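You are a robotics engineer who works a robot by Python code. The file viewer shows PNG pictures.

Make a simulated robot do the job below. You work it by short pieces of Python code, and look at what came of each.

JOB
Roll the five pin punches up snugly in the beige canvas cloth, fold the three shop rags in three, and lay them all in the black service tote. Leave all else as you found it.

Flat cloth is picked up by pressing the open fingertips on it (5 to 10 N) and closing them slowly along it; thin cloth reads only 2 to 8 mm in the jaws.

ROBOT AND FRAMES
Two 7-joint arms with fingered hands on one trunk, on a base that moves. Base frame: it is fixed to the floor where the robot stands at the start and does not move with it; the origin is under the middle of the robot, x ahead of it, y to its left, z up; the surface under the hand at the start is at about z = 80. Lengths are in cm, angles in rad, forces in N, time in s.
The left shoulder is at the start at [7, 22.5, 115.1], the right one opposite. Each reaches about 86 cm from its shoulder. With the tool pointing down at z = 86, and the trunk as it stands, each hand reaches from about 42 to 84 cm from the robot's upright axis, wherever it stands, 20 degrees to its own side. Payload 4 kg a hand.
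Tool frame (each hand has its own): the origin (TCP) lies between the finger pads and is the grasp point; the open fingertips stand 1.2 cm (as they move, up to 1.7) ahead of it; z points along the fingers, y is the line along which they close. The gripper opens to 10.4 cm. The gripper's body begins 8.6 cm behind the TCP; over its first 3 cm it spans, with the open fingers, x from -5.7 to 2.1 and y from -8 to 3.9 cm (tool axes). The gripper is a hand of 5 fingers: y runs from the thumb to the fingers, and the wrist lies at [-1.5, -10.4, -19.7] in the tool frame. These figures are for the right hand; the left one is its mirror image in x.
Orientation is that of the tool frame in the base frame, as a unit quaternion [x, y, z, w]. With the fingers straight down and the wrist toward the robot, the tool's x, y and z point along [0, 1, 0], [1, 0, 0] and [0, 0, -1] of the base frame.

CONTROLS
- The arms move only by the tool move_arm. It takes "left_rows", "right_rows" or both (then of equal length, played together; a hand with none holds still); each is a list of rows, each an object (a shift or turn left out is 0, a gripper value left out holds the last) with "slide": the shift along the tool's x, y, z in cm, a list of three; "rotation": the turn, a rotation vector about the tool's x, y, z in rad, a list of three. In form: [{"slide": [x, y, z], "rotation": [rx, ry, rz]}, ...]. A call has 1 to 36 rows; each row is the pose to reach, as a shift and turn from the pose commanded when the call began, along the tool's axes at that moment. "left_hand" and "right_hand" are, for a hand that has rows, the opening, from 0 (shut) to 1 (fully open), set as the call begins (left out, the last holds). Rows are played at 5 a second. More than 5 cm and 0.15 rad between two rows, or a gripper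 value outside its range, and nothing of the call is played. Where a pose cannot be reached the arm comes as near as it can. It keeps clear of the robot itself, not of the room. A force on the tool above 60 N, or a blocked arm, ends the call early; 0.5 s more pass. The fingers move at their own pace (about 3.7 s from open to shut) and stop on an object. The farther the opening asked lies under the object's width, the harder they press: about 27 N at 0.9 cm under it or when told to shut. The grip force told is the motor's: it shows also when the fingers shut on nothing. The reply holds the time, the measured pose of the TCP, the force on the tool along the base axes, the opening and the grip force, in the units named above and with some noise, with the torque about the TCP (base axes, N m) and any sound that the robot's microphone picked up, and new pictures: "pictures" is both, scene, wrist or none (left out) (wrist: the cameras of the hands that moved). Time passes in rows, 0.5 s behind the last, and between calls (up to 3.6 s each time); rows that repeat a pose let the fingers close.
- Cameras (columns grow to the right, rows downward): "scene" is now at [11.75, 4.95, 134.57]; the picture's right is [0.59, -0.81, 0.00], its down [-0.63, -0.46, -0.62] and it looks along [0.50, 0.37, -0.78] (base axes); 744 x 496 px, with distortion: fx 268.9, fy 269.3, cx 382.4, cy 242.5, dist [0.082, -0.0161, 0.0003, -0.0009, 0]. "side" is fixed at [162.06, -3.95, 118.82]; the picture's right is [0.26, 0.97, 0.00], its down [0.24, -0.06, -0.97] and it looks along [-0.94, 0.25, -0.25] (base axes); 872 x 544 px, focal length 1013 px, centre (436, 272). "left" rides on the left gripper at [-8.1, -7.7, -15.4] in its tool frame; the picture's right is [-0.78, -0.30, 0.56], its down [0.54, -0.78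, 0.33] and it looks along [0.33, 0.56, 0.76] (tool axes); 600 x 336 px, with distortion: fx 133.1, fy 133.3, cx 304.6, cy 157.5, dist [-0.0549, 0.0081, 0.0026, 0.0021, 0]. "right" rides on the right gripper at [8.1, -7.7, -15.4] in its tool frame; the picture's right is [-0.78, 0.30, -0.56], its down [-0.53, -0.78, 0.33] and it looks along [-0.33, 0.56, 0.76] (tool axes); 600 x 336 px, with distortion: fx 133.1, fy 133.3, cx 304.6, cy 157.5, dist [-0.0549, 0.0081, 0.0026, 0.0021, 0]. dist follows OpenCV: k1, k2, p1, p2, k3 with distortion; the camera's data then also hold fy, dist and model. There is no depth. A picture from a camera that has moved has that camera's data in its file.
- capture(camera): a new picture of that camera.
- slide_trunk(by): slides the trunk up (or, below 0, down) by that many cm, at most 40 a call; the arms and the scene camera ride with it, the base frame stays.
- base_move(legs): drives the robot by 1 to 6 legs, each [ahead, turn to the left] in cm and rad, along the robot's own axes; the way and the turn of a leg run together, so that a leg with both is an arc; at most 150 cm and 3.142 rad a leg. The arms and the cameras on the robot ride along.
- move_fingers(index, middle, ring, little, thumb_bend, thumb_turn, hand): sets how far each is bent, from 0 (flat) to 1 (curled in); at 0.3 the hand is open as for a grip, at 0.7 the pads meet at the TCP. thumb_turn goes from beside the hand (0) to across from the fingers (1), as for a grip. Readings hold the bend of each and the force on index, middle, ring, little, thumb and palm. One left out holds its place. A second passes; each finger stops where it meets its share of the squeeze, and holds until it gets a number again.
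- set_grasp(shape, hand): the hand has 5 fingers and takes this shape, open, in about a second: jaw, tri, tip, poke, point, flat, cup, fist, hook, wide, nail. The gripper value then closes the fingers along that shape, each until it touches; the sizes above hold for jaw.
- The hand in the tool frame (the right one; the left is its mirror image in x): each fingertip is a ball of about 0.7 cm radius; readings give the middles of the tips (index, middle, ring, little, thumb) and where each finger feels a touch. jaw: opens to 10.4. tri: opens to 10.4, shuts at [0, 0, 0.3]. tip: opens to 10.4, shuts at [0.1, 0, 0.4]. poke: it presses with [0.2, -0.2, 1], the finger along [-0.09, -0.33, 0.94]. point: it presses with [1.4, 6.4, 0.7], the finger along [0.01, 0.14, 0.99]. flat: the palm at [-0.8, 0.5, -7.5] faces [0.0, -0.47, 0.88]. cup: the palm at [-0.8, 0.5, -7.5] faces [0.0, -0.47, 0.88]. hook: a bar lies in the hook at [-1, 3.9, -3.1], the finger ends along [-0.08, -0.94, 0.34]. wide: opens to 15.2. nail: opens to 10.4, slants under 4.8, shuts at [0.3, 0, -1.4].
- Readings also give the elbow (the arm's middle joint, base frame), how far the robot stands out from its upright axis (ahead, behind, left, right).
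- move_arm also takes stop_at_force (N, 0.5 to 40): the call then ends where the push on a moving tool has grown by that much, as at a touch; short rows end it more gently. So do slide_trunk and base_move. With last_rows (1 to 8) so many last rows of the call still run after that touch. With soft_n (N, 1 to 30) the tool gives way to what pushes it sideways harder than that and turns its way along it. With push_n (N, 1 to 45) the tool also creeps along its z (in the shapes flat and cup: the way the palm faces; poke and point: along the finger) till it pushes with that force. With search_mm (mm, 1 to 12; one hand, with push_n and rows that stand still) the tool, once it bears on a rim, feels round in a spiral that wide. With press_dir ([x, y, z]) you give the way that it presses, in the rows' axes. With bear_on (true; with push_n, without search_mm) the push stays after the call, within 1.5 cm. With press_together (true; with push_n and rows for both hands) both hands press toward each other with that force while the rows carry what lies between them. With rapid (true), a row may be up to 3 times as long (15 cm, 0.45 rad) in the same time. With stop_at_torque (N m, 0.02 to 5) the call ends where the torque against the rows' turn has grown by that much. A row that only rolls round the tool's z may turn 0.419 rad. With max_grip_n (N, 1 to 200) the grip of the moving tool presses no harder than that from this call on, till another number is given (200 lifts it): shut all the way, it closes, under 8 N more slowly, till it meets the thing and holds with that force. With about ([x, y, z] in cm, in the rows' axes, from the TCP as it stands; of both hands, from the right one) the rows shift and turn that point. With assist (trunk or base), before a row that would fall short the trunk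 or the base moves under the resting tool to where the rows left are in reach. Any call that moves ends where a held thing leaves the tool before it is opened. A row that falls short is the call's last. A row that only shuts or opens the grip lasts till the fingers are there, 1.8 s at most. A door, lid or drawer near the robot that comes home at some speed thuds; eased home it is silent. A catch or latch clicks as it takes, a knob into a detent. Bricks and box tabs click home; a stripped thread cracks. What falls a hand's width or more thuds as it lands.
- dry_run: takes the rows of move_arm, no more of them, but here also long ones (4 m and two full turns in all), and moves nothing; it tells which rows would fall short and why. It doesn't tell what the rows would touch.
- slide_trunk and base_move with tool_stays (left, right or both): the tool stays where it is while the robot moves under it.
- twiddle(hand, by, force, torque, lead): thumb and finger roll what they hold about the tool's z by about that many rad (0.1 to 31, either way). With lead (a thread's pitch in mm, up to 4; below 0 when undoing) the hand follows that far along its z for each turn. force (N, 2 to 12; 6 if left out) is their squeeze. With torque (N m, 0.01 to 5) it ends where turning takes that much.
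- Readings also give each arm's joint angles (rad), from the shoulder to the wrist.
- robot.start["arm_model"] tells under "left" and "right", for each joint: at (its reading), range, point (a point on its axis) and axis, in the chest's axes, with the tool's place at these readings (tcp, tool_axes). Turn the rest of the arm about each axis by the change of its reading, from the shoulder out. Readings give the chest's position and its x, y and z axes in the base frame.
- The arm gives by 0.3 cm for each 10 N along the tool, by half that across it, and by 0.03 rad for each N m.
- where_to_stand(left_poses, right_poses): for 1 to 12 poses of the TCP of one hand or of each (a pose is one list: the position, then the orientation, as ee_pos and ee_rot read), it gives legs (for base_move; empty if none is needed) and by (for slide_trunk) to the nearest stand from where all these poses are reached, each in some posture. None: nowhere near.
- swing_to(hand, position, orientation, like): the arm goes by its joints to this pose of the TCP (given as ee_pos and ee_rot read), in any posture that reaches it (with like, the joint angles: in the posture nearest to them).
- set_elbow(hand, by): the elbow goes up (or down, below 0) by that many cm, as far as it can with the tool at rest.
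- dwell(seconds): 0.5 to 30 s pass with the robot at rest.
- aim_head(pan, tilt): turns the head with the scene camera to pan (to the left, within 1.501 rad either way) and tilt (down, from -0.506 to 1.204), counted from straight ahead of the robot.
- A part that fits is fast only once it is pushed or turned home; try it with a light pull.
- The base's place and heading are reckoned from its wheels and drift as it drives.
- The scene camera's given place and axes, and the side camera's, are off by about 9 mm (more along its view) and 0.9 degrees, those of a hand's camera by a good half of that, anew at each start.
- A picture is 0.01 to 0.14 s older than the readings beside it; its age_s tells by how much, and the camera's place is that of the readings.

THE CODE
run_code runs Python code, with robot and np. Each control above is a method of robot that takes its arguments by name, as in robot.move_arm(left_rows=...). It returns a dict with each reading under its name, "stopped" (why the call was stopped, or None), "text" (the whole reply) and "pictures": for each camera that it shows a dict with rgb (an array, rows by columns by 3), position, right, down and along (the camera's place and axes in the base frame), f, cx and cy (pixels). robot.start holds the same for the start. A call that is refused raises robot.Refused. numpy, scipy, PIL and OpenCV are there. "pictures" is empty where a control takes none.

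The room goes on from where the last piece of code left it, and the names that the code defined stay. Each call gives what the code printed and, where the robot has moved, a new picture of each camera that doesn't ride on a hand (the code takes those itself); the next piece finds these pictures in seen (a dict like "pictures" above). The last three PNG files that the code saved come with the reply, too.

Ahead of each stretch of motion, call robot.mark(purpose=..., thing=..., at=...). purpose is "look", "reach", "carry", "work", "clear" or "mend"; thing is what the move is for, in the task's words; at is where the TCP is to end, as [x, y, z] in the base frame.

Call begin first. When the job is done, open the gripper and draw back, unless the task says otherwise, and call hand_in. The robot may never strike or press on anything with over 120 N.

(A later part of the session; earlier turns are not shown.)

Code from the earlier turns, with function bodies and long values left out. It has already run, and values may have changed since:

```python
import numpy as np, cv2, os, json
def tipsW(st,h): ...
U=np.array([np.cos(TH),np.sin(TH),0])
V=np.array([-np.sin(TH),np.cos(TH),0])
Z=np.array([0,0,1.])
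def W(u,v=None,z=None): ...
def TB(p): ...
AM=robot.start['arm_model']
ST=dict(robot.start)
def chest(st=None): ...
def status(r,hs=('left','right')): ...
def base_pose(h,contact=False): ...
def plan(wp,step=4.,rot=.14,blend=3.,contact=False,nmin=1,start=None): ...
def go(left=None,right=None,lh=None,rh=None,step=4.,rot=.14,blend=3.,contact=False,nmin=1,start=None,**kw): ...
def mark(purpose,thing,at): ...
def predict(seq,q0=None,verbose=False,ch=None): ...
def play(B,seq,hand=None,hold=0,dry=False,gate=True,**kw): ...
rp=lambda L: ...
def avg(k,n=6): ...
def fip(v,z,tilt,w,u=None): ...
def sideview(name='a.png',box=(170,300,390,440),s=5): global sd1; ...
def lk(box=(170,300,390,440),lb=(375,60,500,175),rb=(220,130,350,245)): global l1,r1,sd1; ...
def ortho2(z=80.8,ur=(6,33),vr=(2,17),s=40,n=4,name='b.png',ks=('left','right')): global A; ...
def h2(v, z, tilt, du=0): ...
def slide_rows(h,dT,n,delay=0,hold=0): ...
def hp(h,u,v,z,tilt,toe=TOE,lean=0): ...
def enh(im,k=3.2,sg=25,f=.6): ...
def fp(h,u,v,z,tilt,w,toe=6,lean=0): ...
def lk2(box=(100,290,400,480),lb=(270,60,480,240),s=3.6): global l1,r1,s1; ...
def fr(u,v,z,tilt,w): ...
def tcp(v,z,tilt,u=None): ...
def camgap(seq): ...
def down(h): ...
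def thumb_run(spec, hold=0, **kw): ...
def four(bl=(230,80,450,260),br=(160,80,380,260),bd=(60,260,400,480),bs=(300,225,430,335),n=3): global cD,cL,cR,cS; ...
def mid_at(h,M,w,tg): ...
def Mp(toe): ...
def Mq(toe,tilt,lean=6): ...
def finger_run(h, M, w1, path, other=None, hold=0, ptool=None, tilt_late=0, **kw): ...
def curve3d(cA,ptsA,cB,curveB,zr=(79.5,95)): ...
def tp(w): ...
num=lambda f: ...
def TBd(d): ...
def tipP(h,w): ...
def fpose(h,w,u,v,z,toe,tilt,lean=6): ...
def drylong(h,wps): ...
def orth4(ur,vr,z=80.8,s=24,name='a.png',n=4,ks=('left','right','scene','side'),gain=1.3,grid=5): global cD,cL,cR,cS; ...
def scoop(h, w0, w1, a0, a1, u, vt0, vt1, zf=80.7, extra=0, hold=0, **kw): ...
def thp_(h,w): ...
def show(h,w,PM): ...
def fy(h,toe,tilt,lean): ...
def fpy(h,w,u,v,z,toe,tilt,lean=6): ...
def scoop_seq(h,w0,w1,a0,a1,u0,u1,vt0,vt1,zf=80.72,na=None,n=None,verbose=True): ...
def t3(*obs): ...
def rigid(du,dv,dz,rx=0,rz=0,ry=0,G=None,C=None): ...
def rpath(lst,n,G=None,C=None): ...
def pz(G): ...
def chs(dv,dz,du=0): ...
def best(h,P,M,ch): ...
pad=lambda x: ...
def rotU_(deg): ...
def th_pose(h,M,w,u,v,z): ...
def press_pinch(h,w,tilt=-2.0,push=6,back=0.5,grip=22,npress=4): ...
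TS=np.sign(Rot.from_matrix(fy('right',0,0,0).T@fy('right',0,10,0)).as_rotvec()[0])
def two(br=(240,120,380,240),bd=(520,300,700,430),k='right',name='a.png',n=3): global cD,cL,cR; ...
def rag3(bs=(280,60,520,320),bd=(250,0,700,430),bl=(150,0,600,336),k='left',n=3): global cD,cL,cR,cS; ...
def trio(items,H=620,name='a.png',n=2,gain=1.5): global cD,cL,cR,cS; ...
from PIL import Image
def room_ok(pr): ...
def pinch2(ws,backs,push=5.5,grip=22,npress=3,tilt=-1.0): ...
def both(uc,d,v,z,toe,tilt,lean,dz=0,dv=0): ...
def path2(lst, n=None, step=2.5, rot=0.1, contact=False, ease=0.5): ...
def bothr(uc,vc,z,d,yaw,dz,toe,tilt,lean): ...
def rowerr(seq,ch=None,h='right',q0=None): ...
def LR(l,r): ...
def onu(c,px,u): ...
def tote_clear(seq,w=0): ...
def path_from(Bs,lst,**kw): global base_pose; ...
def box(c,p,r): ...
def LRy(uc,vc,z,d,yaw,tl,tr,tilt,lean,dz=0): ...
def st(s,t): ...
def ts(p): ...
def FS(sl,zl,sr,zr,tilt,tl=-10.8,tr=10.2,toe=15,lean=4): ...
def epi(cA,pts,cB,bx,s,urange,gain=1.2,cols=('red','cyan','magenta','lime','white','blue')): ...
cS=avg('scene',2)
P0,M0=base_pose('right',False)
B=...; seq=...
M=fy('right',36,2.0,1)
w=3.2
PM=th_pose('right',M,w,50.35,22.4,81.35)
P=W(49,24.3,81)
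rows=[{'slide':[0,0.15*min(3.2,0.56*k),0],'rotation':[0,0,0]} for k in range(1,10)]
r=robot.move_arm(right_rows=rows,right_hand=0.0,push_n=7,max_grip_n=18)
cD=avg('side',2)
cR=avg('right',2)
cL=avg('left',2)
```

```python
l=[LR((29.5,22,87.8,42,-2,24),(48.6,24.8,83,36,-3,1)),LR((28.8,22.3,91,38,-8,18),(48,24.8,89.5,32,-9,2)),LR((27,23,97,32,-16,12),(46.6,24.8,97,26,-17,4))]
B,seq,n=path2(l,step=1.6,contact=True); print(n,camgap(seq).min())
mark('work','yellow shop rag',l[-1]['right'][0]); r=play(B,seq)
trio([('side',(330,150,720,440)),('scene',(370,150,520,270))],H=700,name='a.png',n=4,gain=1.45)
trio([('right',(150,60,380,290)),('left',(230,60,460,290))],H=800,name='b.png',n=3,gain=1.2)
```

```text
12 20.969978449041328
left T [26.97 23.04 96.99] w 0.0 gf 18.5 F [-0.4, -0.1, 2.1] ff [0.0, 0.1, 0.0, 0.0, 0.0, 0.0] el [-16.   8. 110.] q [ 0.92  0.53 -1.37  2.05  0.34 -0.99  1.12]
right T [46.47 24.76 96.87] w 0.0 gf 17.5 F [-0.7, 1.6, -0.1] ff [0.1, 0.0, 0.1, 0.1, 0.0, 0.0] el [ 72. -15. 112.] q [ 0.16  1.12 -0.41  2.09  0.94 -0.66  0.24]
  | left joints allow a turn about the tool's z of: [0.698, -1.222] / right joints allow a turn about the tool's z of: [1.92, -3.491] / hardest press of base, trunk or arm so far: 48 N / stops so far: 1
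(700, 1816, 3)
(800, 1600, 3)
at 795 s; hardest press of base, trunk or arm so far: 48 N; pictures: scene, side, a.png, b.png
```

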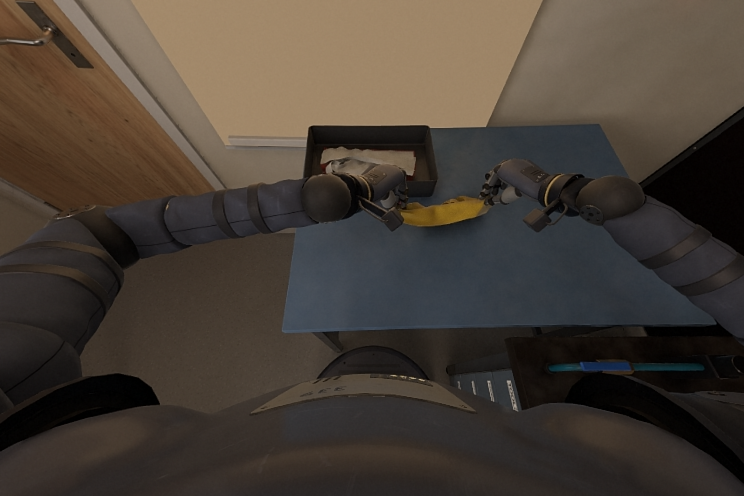

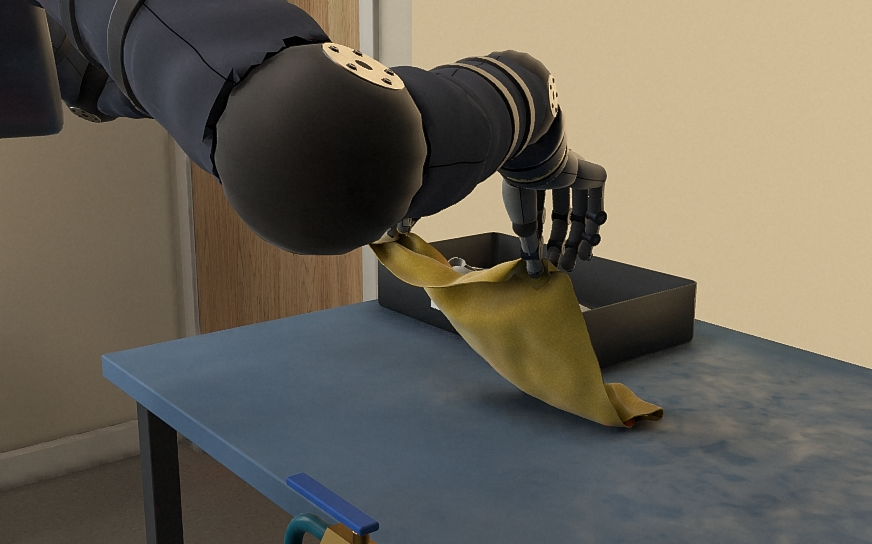

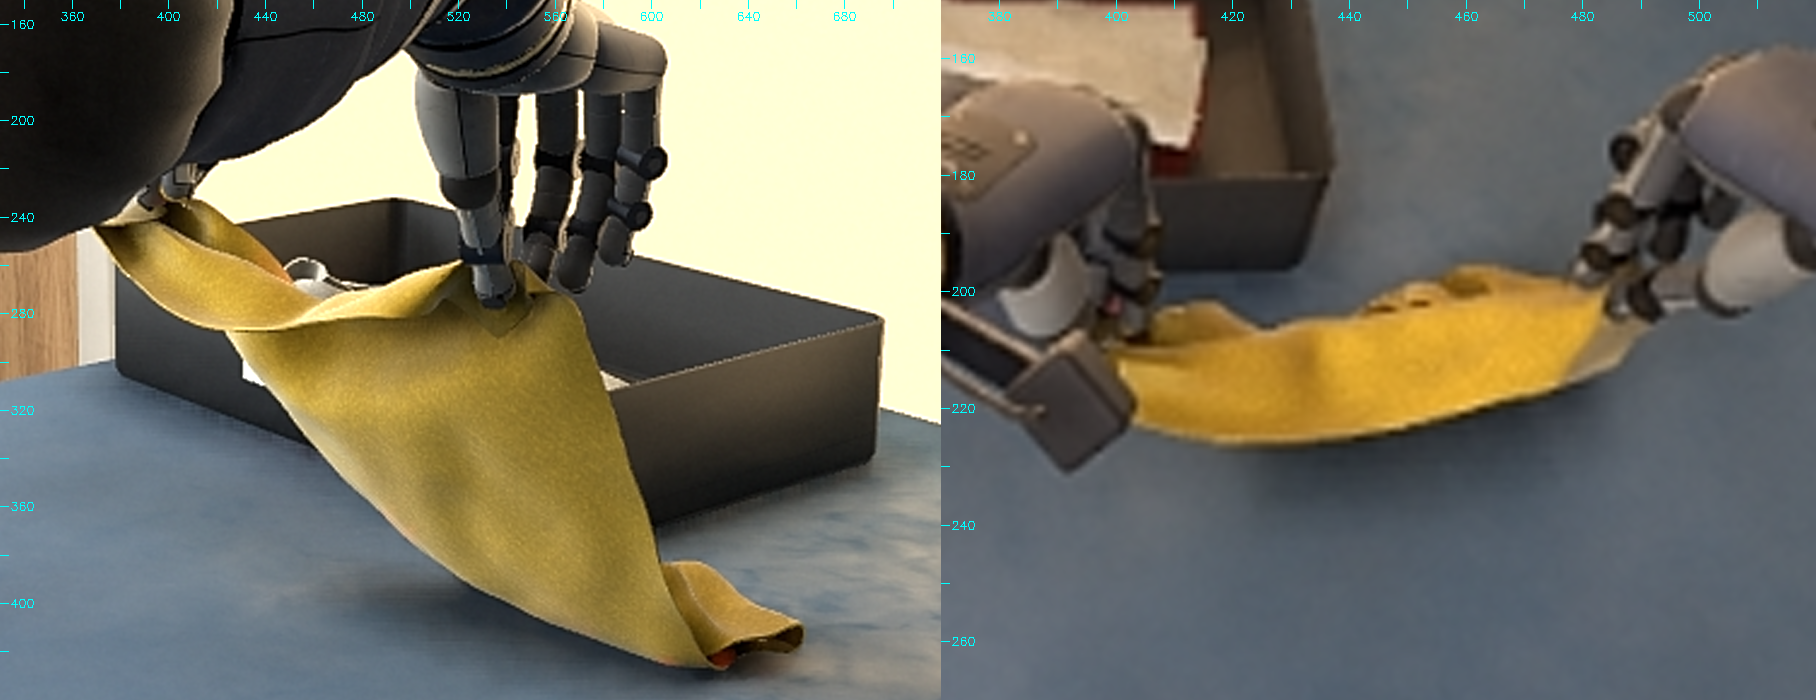

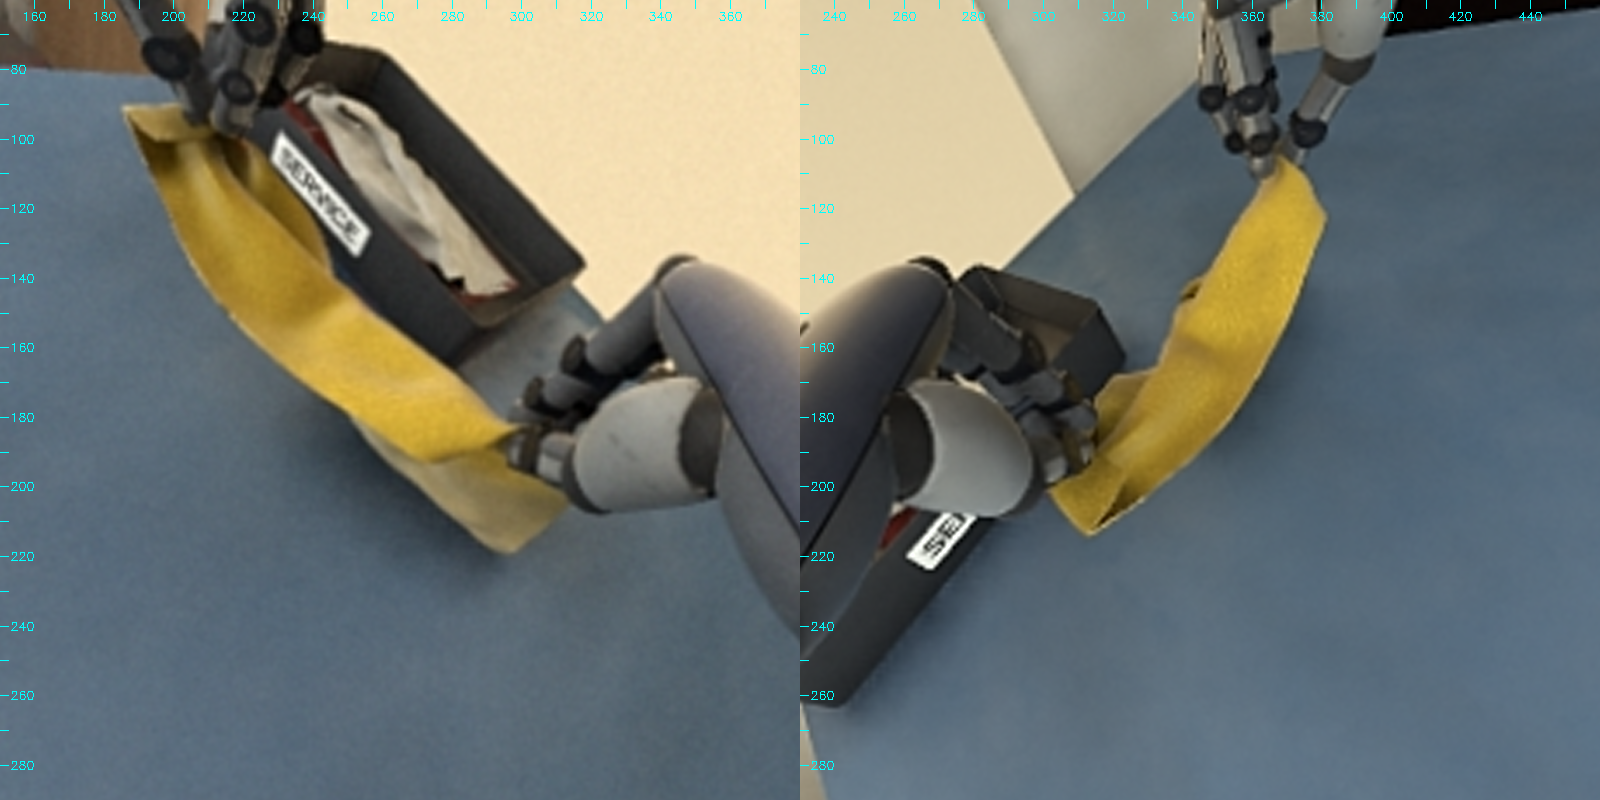

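```python
l=[both(34,20.2,26,108,22,-30,8),both(29,20.8,29.5,119,19,-42,10),both(24,21,32,123,18,-45,10)]
B,seq,n=path2(l,step=2.8,rot=0.1); print(n,camgap(seq).min()); pr=play(B,seq,dry=True)
print(np.round(pr['left']['Q'][::3],2)); print(pr['left']['E'][::3].round(0))
print(np.round(AM['left']['range'],2).tolist())
```

```text
14 20.5634853068842
 pred left n 14 err 0.0 margin 0.21 q [ 1.14  0.87 -1.    2.28  0.34 -1.    1.18] elbow end [-26.   5. 119.] min [-26.   5. 110.] max [-16.   9. 119.]
 pred right n 14 err 0.0 margin 0.23 q [ 0.71  0.72 -0.41  2.24  0.62 -1.    0.61] elbow end [ 64.  -1. 109.] min [ 64. -15. 109.] max [ 73.  -1. 114.]
 dry: None | every row is in reach
[[ 0.93  0.53 -1.35  2.07  0.31 -1.02  1.14]
 [ 0.96  0.55 -1.29  2.18  0.21 -1.16  1.2 ]
 [ 1.03  0.59 -1.2   2.27  0.16 -1.24  1.23]
 [ 1.09  0.71 -1.09  2.31  0.22 -1.15  1.22]
 [ 1.14  0.84 -1.02  2.29  0.32 -1.03  1.19]]
[[-16.   8. 110.]
 [-17.   8. 111.]
 [-18.   9. 113.]
 [-22.   8. 116.]
 [-25.   6. 118.]]
[[-1.15, 2.97], [-0.4, 2.57], [-2.57, 2.57], [0.03, 2.51], [-2.86, 2.86], [-2.01, 2.01], [-3.0, 3.0]]
at 795 s; hardest press of base, trunk or arm so far: 48 N; pictures: scene, side
```

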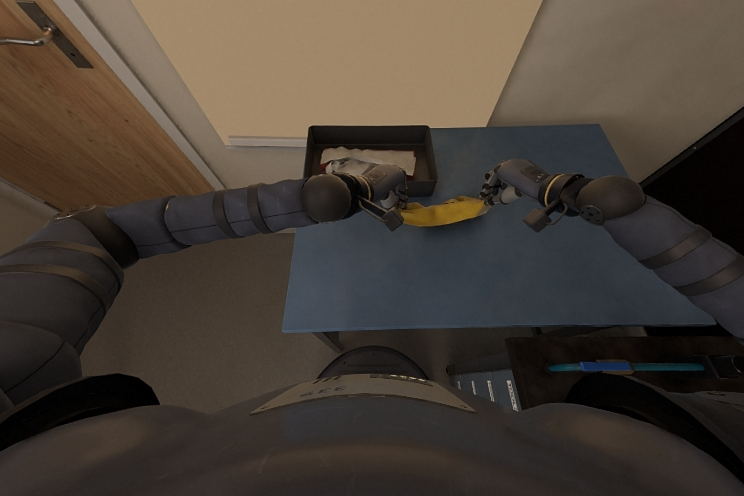

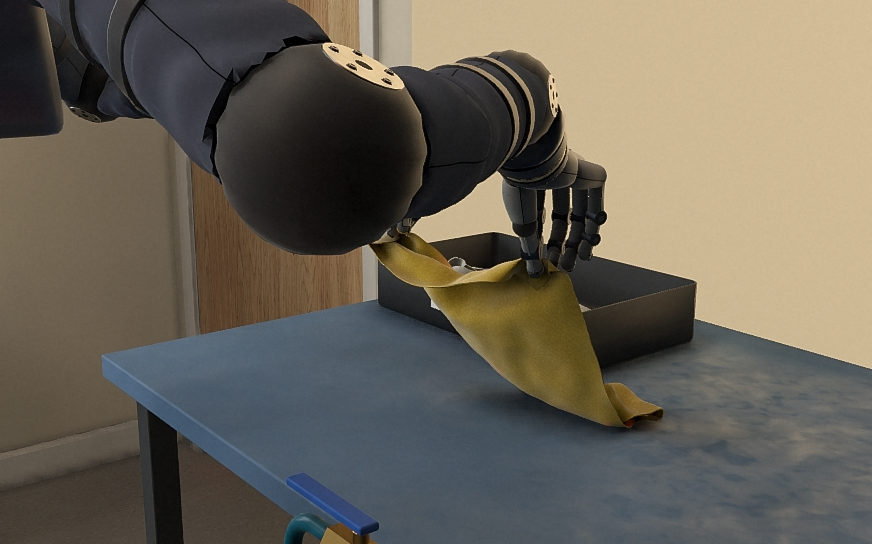

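```python
l=[both(37,20.2,25.5,108,22,-30,8),both(33,20.8,28,119.5,19,-42,10),both(25,21,30.5,123,18,-45,10)]
B,seq,n=path2(l,step=2.8,rot=0.1)
mark('work','yellow shop rag',l[-1]['right'][0]); r=play(B,seq)
trio([('scene',(290,20,500,220)),('side',(380,0,620,360))],H=1000,name='a.png',n=4,gain=1.3)
trio([('right',(130,70,340,336)),('left',(270,70,500,336))],H=1000,name='b.png',n=4,gain=1.15)
```

```text
left T [ 14.66  30.6  123.06] w 0.0 gf 18.2 F [1.1, 0.4, 1.4] ff [0.0, 0.0, 0.0, 0.0, 0.0, 0.0] el [-25.   6. 118.] q [ 1.13  0.84 -1.    2.32  0.34 -1.07  1.18]
right T [ 35.5   30.64 122.95] w 0.0 gf 17.9 F [-0.7, 2.8, -1.7] ff [0.0, 0.0, 0.0, 0.0, 0.1, 0.1] el [ 66.  -2. 110.] q [ 0.69  0.79 -0.4   2.28  0.65 -0.97  0.65]
  | left joints allow a turn about the tool's z of: [0.698, -1.047] / right joints allow a turn about the tool's z of: [1.222, -3.84] / hardest press of base, trunk or arm so far: 48 N / stops so far: 1
(1000, 1716, 3)
(1000, 1653, 3)
at 801 s; hardest press of base, trunk or arm so far: 48 N; pictures: scene, side, a.png, b.png
```

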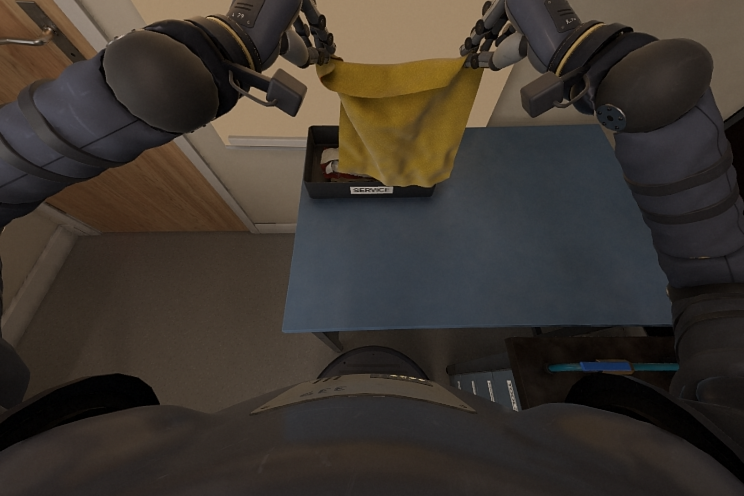

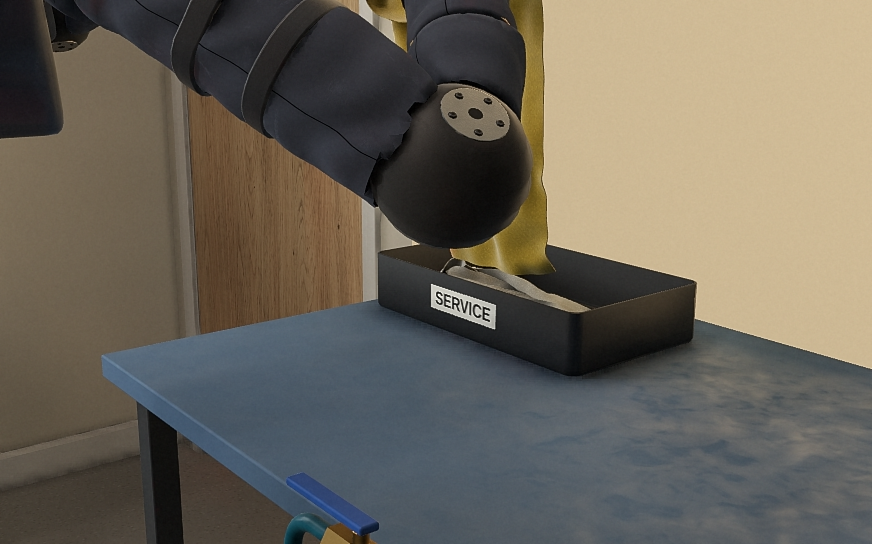

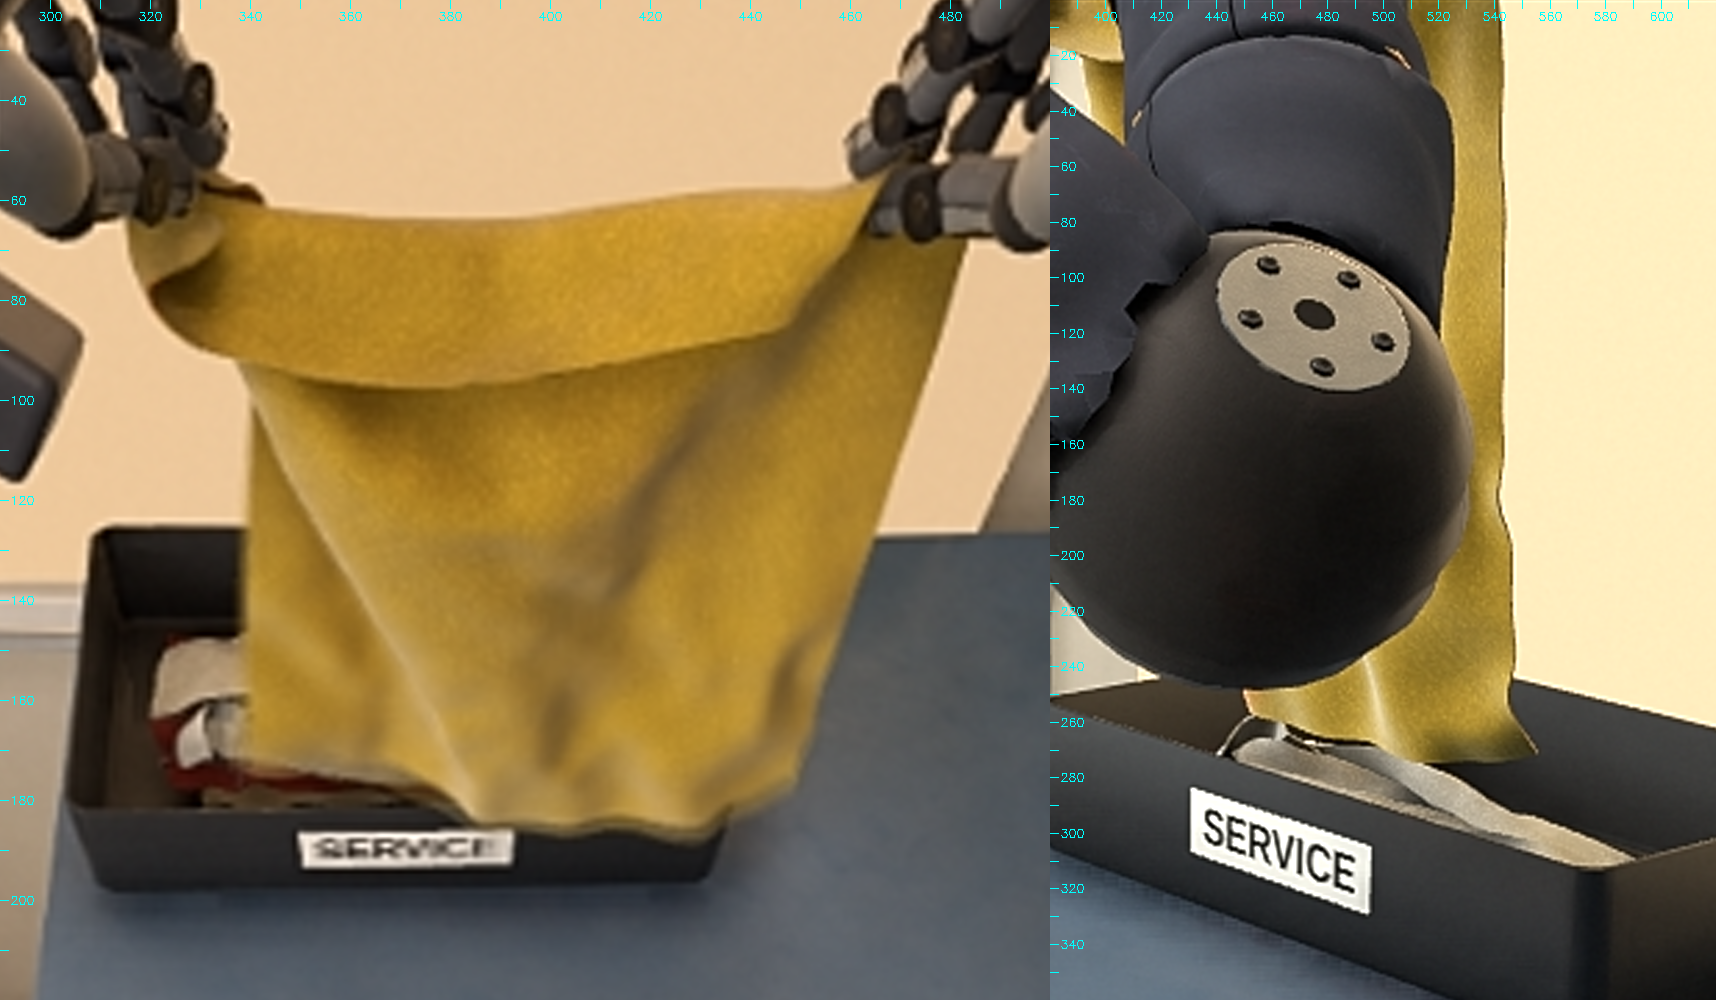

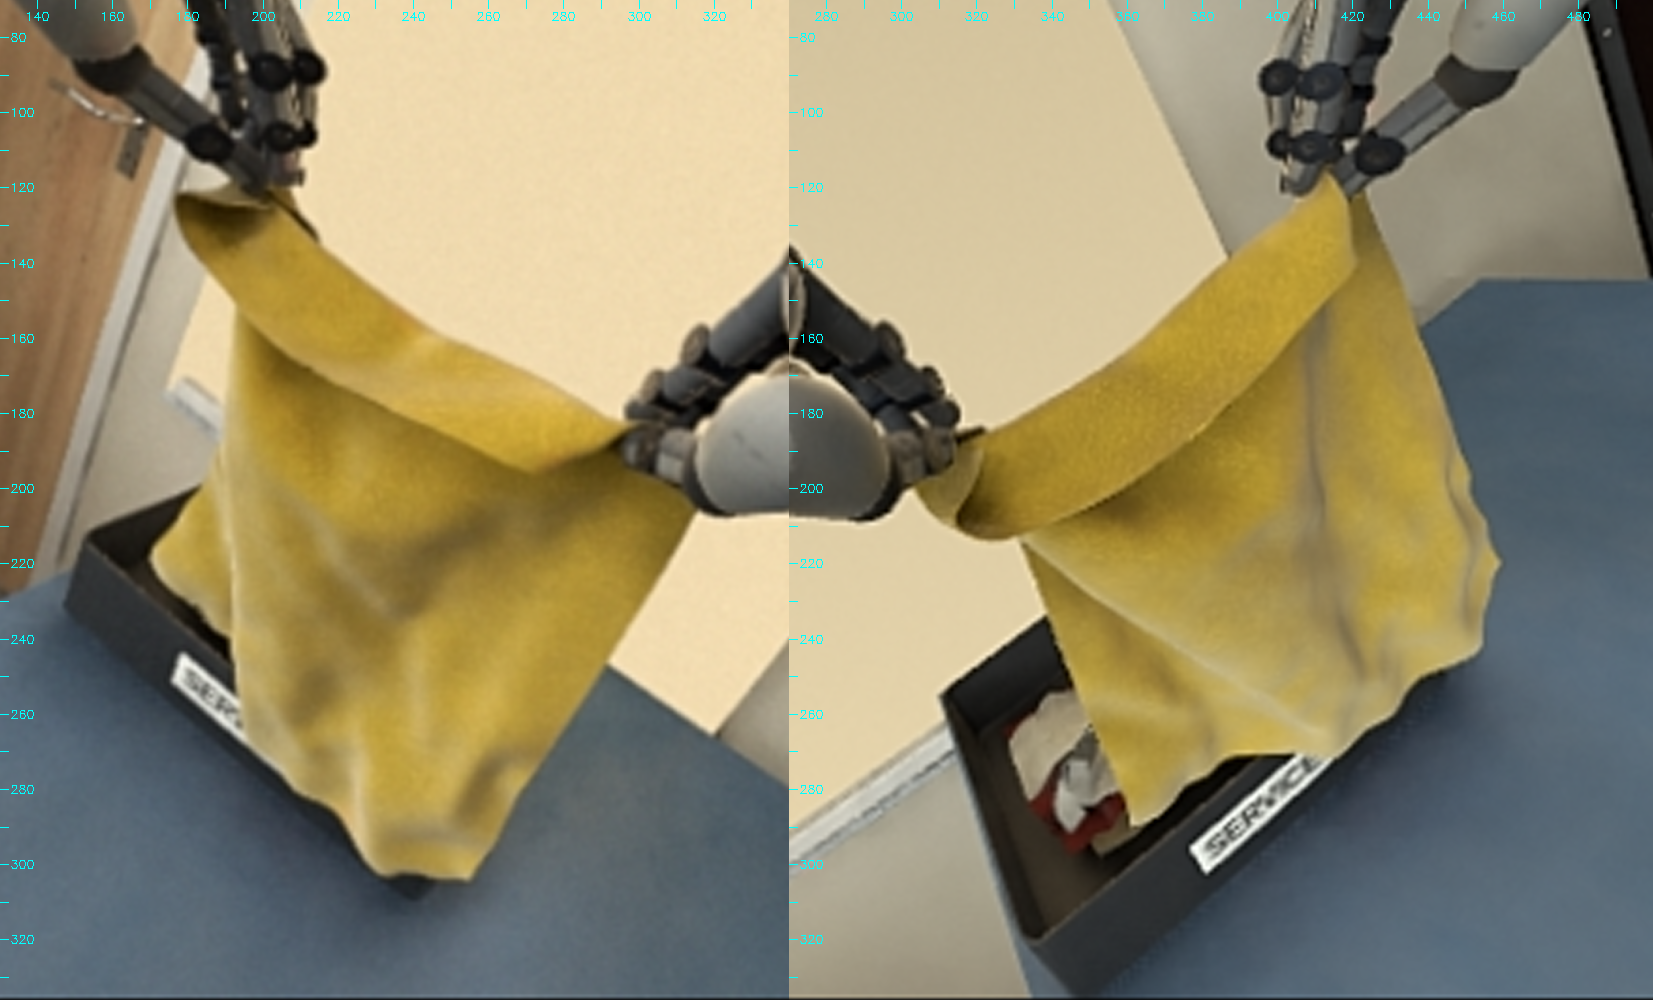

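```python
print('hemL',t3((cS,(339,173)),(cL,(362,290)),(cR,(171,218))))
print('hemR',t3((cS,(449,176)),(cL,(459,220)),(cR,(256,304)),(cD,(555,271))))
print('w1',t3((cS,(386,184.5)),(cL,(414,271.5))),'w2',t3((cS,(429,187.5)),(cL,(455,243)),(cR,(234,303))))
print('flapR',t3((cS,(448,85)),(cL,(421,141)),(cR,(272,196))),'flapL',t3((cS,(320,78)),(cL,(316,209)),(cR,(177,124))))
print(curve3d(cS,[(335,90),(360,96),(385,97),(420,91)],cL,[(316,209),(328,214),(345,209),(365,197),(385,180),(405,159),(421,141)],zr=(112,126)))
print(curve3d(cS,[(345,62),(380,64),(420,60),(450,58)],cR,[(207,122),(225,143),(250,161),(275,172),(295,182)],zr=(112,126)))
```

```text
hemL [12.9 34.  95. ]
hemR [40.5 33.1 93.5]
w1 [24.5 32.3 92.1] w2 [36.1 31.9 91.2]
flapR [ 32.9  28.6 119.5] flapL [ 13.8  28.6 120.3]
[[ 14.9  34.1 115.1   0.1]
 [ 19.6  24.8 120.5   0.1]
 [ 23.4  28.1 118.1   0. ]
 [ 28.6  27.8 119.3   0.2]]
[[ 17.   36.3 118.3   0.8]
 [ 22.7  33.5 119.7   0.1]
 [ 29.   33.7 120.2   0.1]
 [ 33.1  31.9 121.5   0.1]]
at 801 s; hardest press of base, trunk or arm so far: 48 N; pictures: none, as the robot has not moved
```

```python
l=[both(21.5,21.3,41,122.5,20,-42,8,dz=0.6),both(19.2,21.5,51,120.5,22,-36,6,dz=1.2),both(19.1,21.5,53.3,119.3,22,-34,6,dz=1.2)]
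B,seq,n=path2(l,step=2.4,rot=0.1,ease=0.8); print(n,camgap(seq).min()); pr=play(B,seq,dry=True)
Bs={h:seq[h][-1] for h in seq}
lz=[both(19.1,21.5,54,111,22,-32,6,dz=1.2),both(19.1,21.5,45.5,105.5,22,-32,6,dz=1.2),both(19.1,21.5,55,90.5,24,-22,3,dz=0.8),both(19.1,21.5,50.5,87,26,-22,3)]
_,s2,n2=path_from(Bs,lz,step=2.5); p2=predict(s2,q0={h:pr[h]['q'] for h in pr},verbose=True); print(room_ok(p2),tote_clear(s2,0))
print(np.round(p2['left']['Q'][::4],2))
```

```text
14 21.134993997202614
 pred left n 14 err 0.0 margin 0.21 q [ 1.41  0.64 -1.23  1.32  1.03 -0.56  0.46] elbow end [-20.  11. 123.] min [-25.   6. 118.] max [-20.  11. 123.]
 pred right n 14 err 0.0 margin 0.25 q [ 1.19  0.34 -0.72  1.24  0.83 -0.82  0.18] elbow end [ 54.  12. 117.] min [ 54.  -2. 110.] max [ 66.  12. 117.]
 dry: None | every row is in reach
 pred left n 21 err 0.0 margin 0.68 q [ 1.11  0.47 -1.56  0.95  1.07 -0.15  0.35] elbow end [-15.  11. 114.] min [-23.   6. 114.] max [-11.  13. 123.]
 pred right n 21 err 0.0 margin 0.54 q [ 0.89  0.25 -0.94  0.84  1.03 -0.39 -0.2 ] elbow end [ 50.   8. 108.] min [ 47.   5. 107.] max [ 57.  12. 116.]
None {'left': (np.float64(1.9), 20, np.int64(3), array([ 4.8, 52.9, 88.3])), 'right': (np.float64(2.9), 17, np.int64(2), array([32. , 56.2, 89.8]))}
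[[ 1.39  0.64 -1.24  1.31  1.03 -0.54  0.45]
 [ 1.3   0.61 -1.27  1.25  0.99 -0.45  0.45]
 [ 1.05  0.76 -1.14  1.62  0.58 -0.53  0.77]
 [ 1.1   0.61 -1.31  1.26  0.74 -0.36  0.6 ]
 [ 1.2   0.35 -1.59  0.71  1.7  -0.18 -0.21]
 [ 1.11  0.47 -1.56  0.95  1.07 -0.15  0.35]]
at 801 s; hardest press of base, trunk or arm so far: 48 N; pictures: scene, side
```

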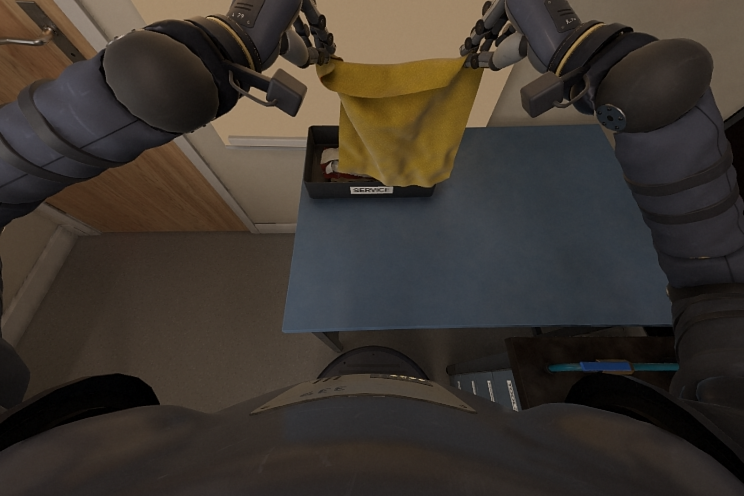

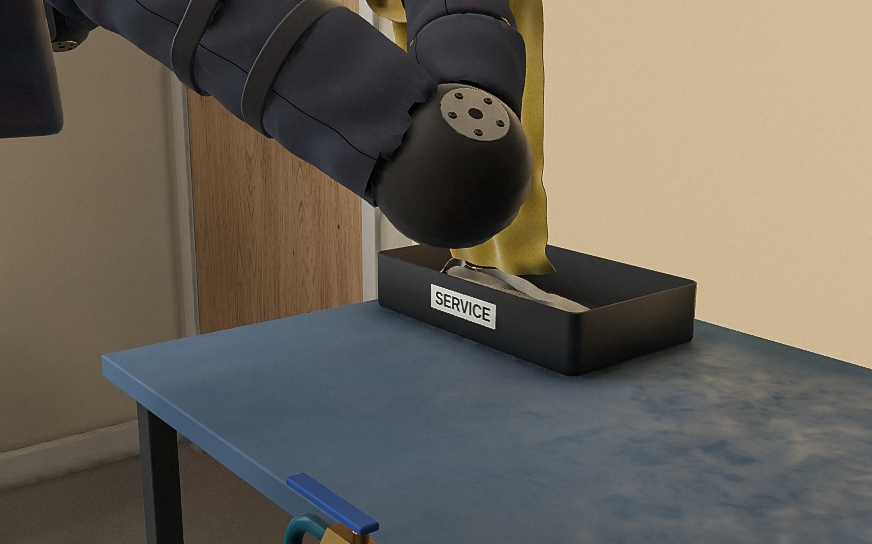

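```python
for k in ['scene','side','left','right']:
    c=avg(k,2); im=np.clip(c['rgb']*1.4,0,255).astype(np.uint8)
    globals()['im_'+k]=im
Image.fromarray(im_scene).resize((1488,992),Image.LANCZOS).save('a.png')
Image.fromarray(im_side).resize((1744,1088),Image.LANCZOS).save('b.png')
Image.fromarray(np.hstack([im_left,im_right])).resize((1920,538),Image.LANCZOS).save('c.png')
for h in ['left','right']:
    print(h,TB(ST[h+'_ee_pos']).round(2),ST[h+'_gripper_width'],TB(ST[h+'_elbow']).round(0),np.round(ST[h+'_joint angles'],2))
print(U,V,TB(np.zeros(3)),chest())
```

```text
left [ 14.66  30.6  123.06] 0.0 [-25.   6. 118.] [ 1.13  0.84 -1.    2.32  0.34 -1.07  1.18]
right [ 35.5   30.64 122.95] 0.0 [ 66.  -2. 110.] [ 0.69  0.79 -0.4   2.28  0.65 -0.97  0.65]
[0.922 0.388 0.   ] [-0.388  0.922  0.   ] [-35.662  25.701   0.   ] (array([ 70.81, -24.28, 127.11]), array([[-0.36 , -0.933,  0.001],
       [ 0.933, -0.36 ,  0.   ],
       [-0.   ,  0.001,  1.   ]]))
at 801 s; hardest press of base, trunk or arm so far: 48 N; pictures: a.png, b.png, c.png
```

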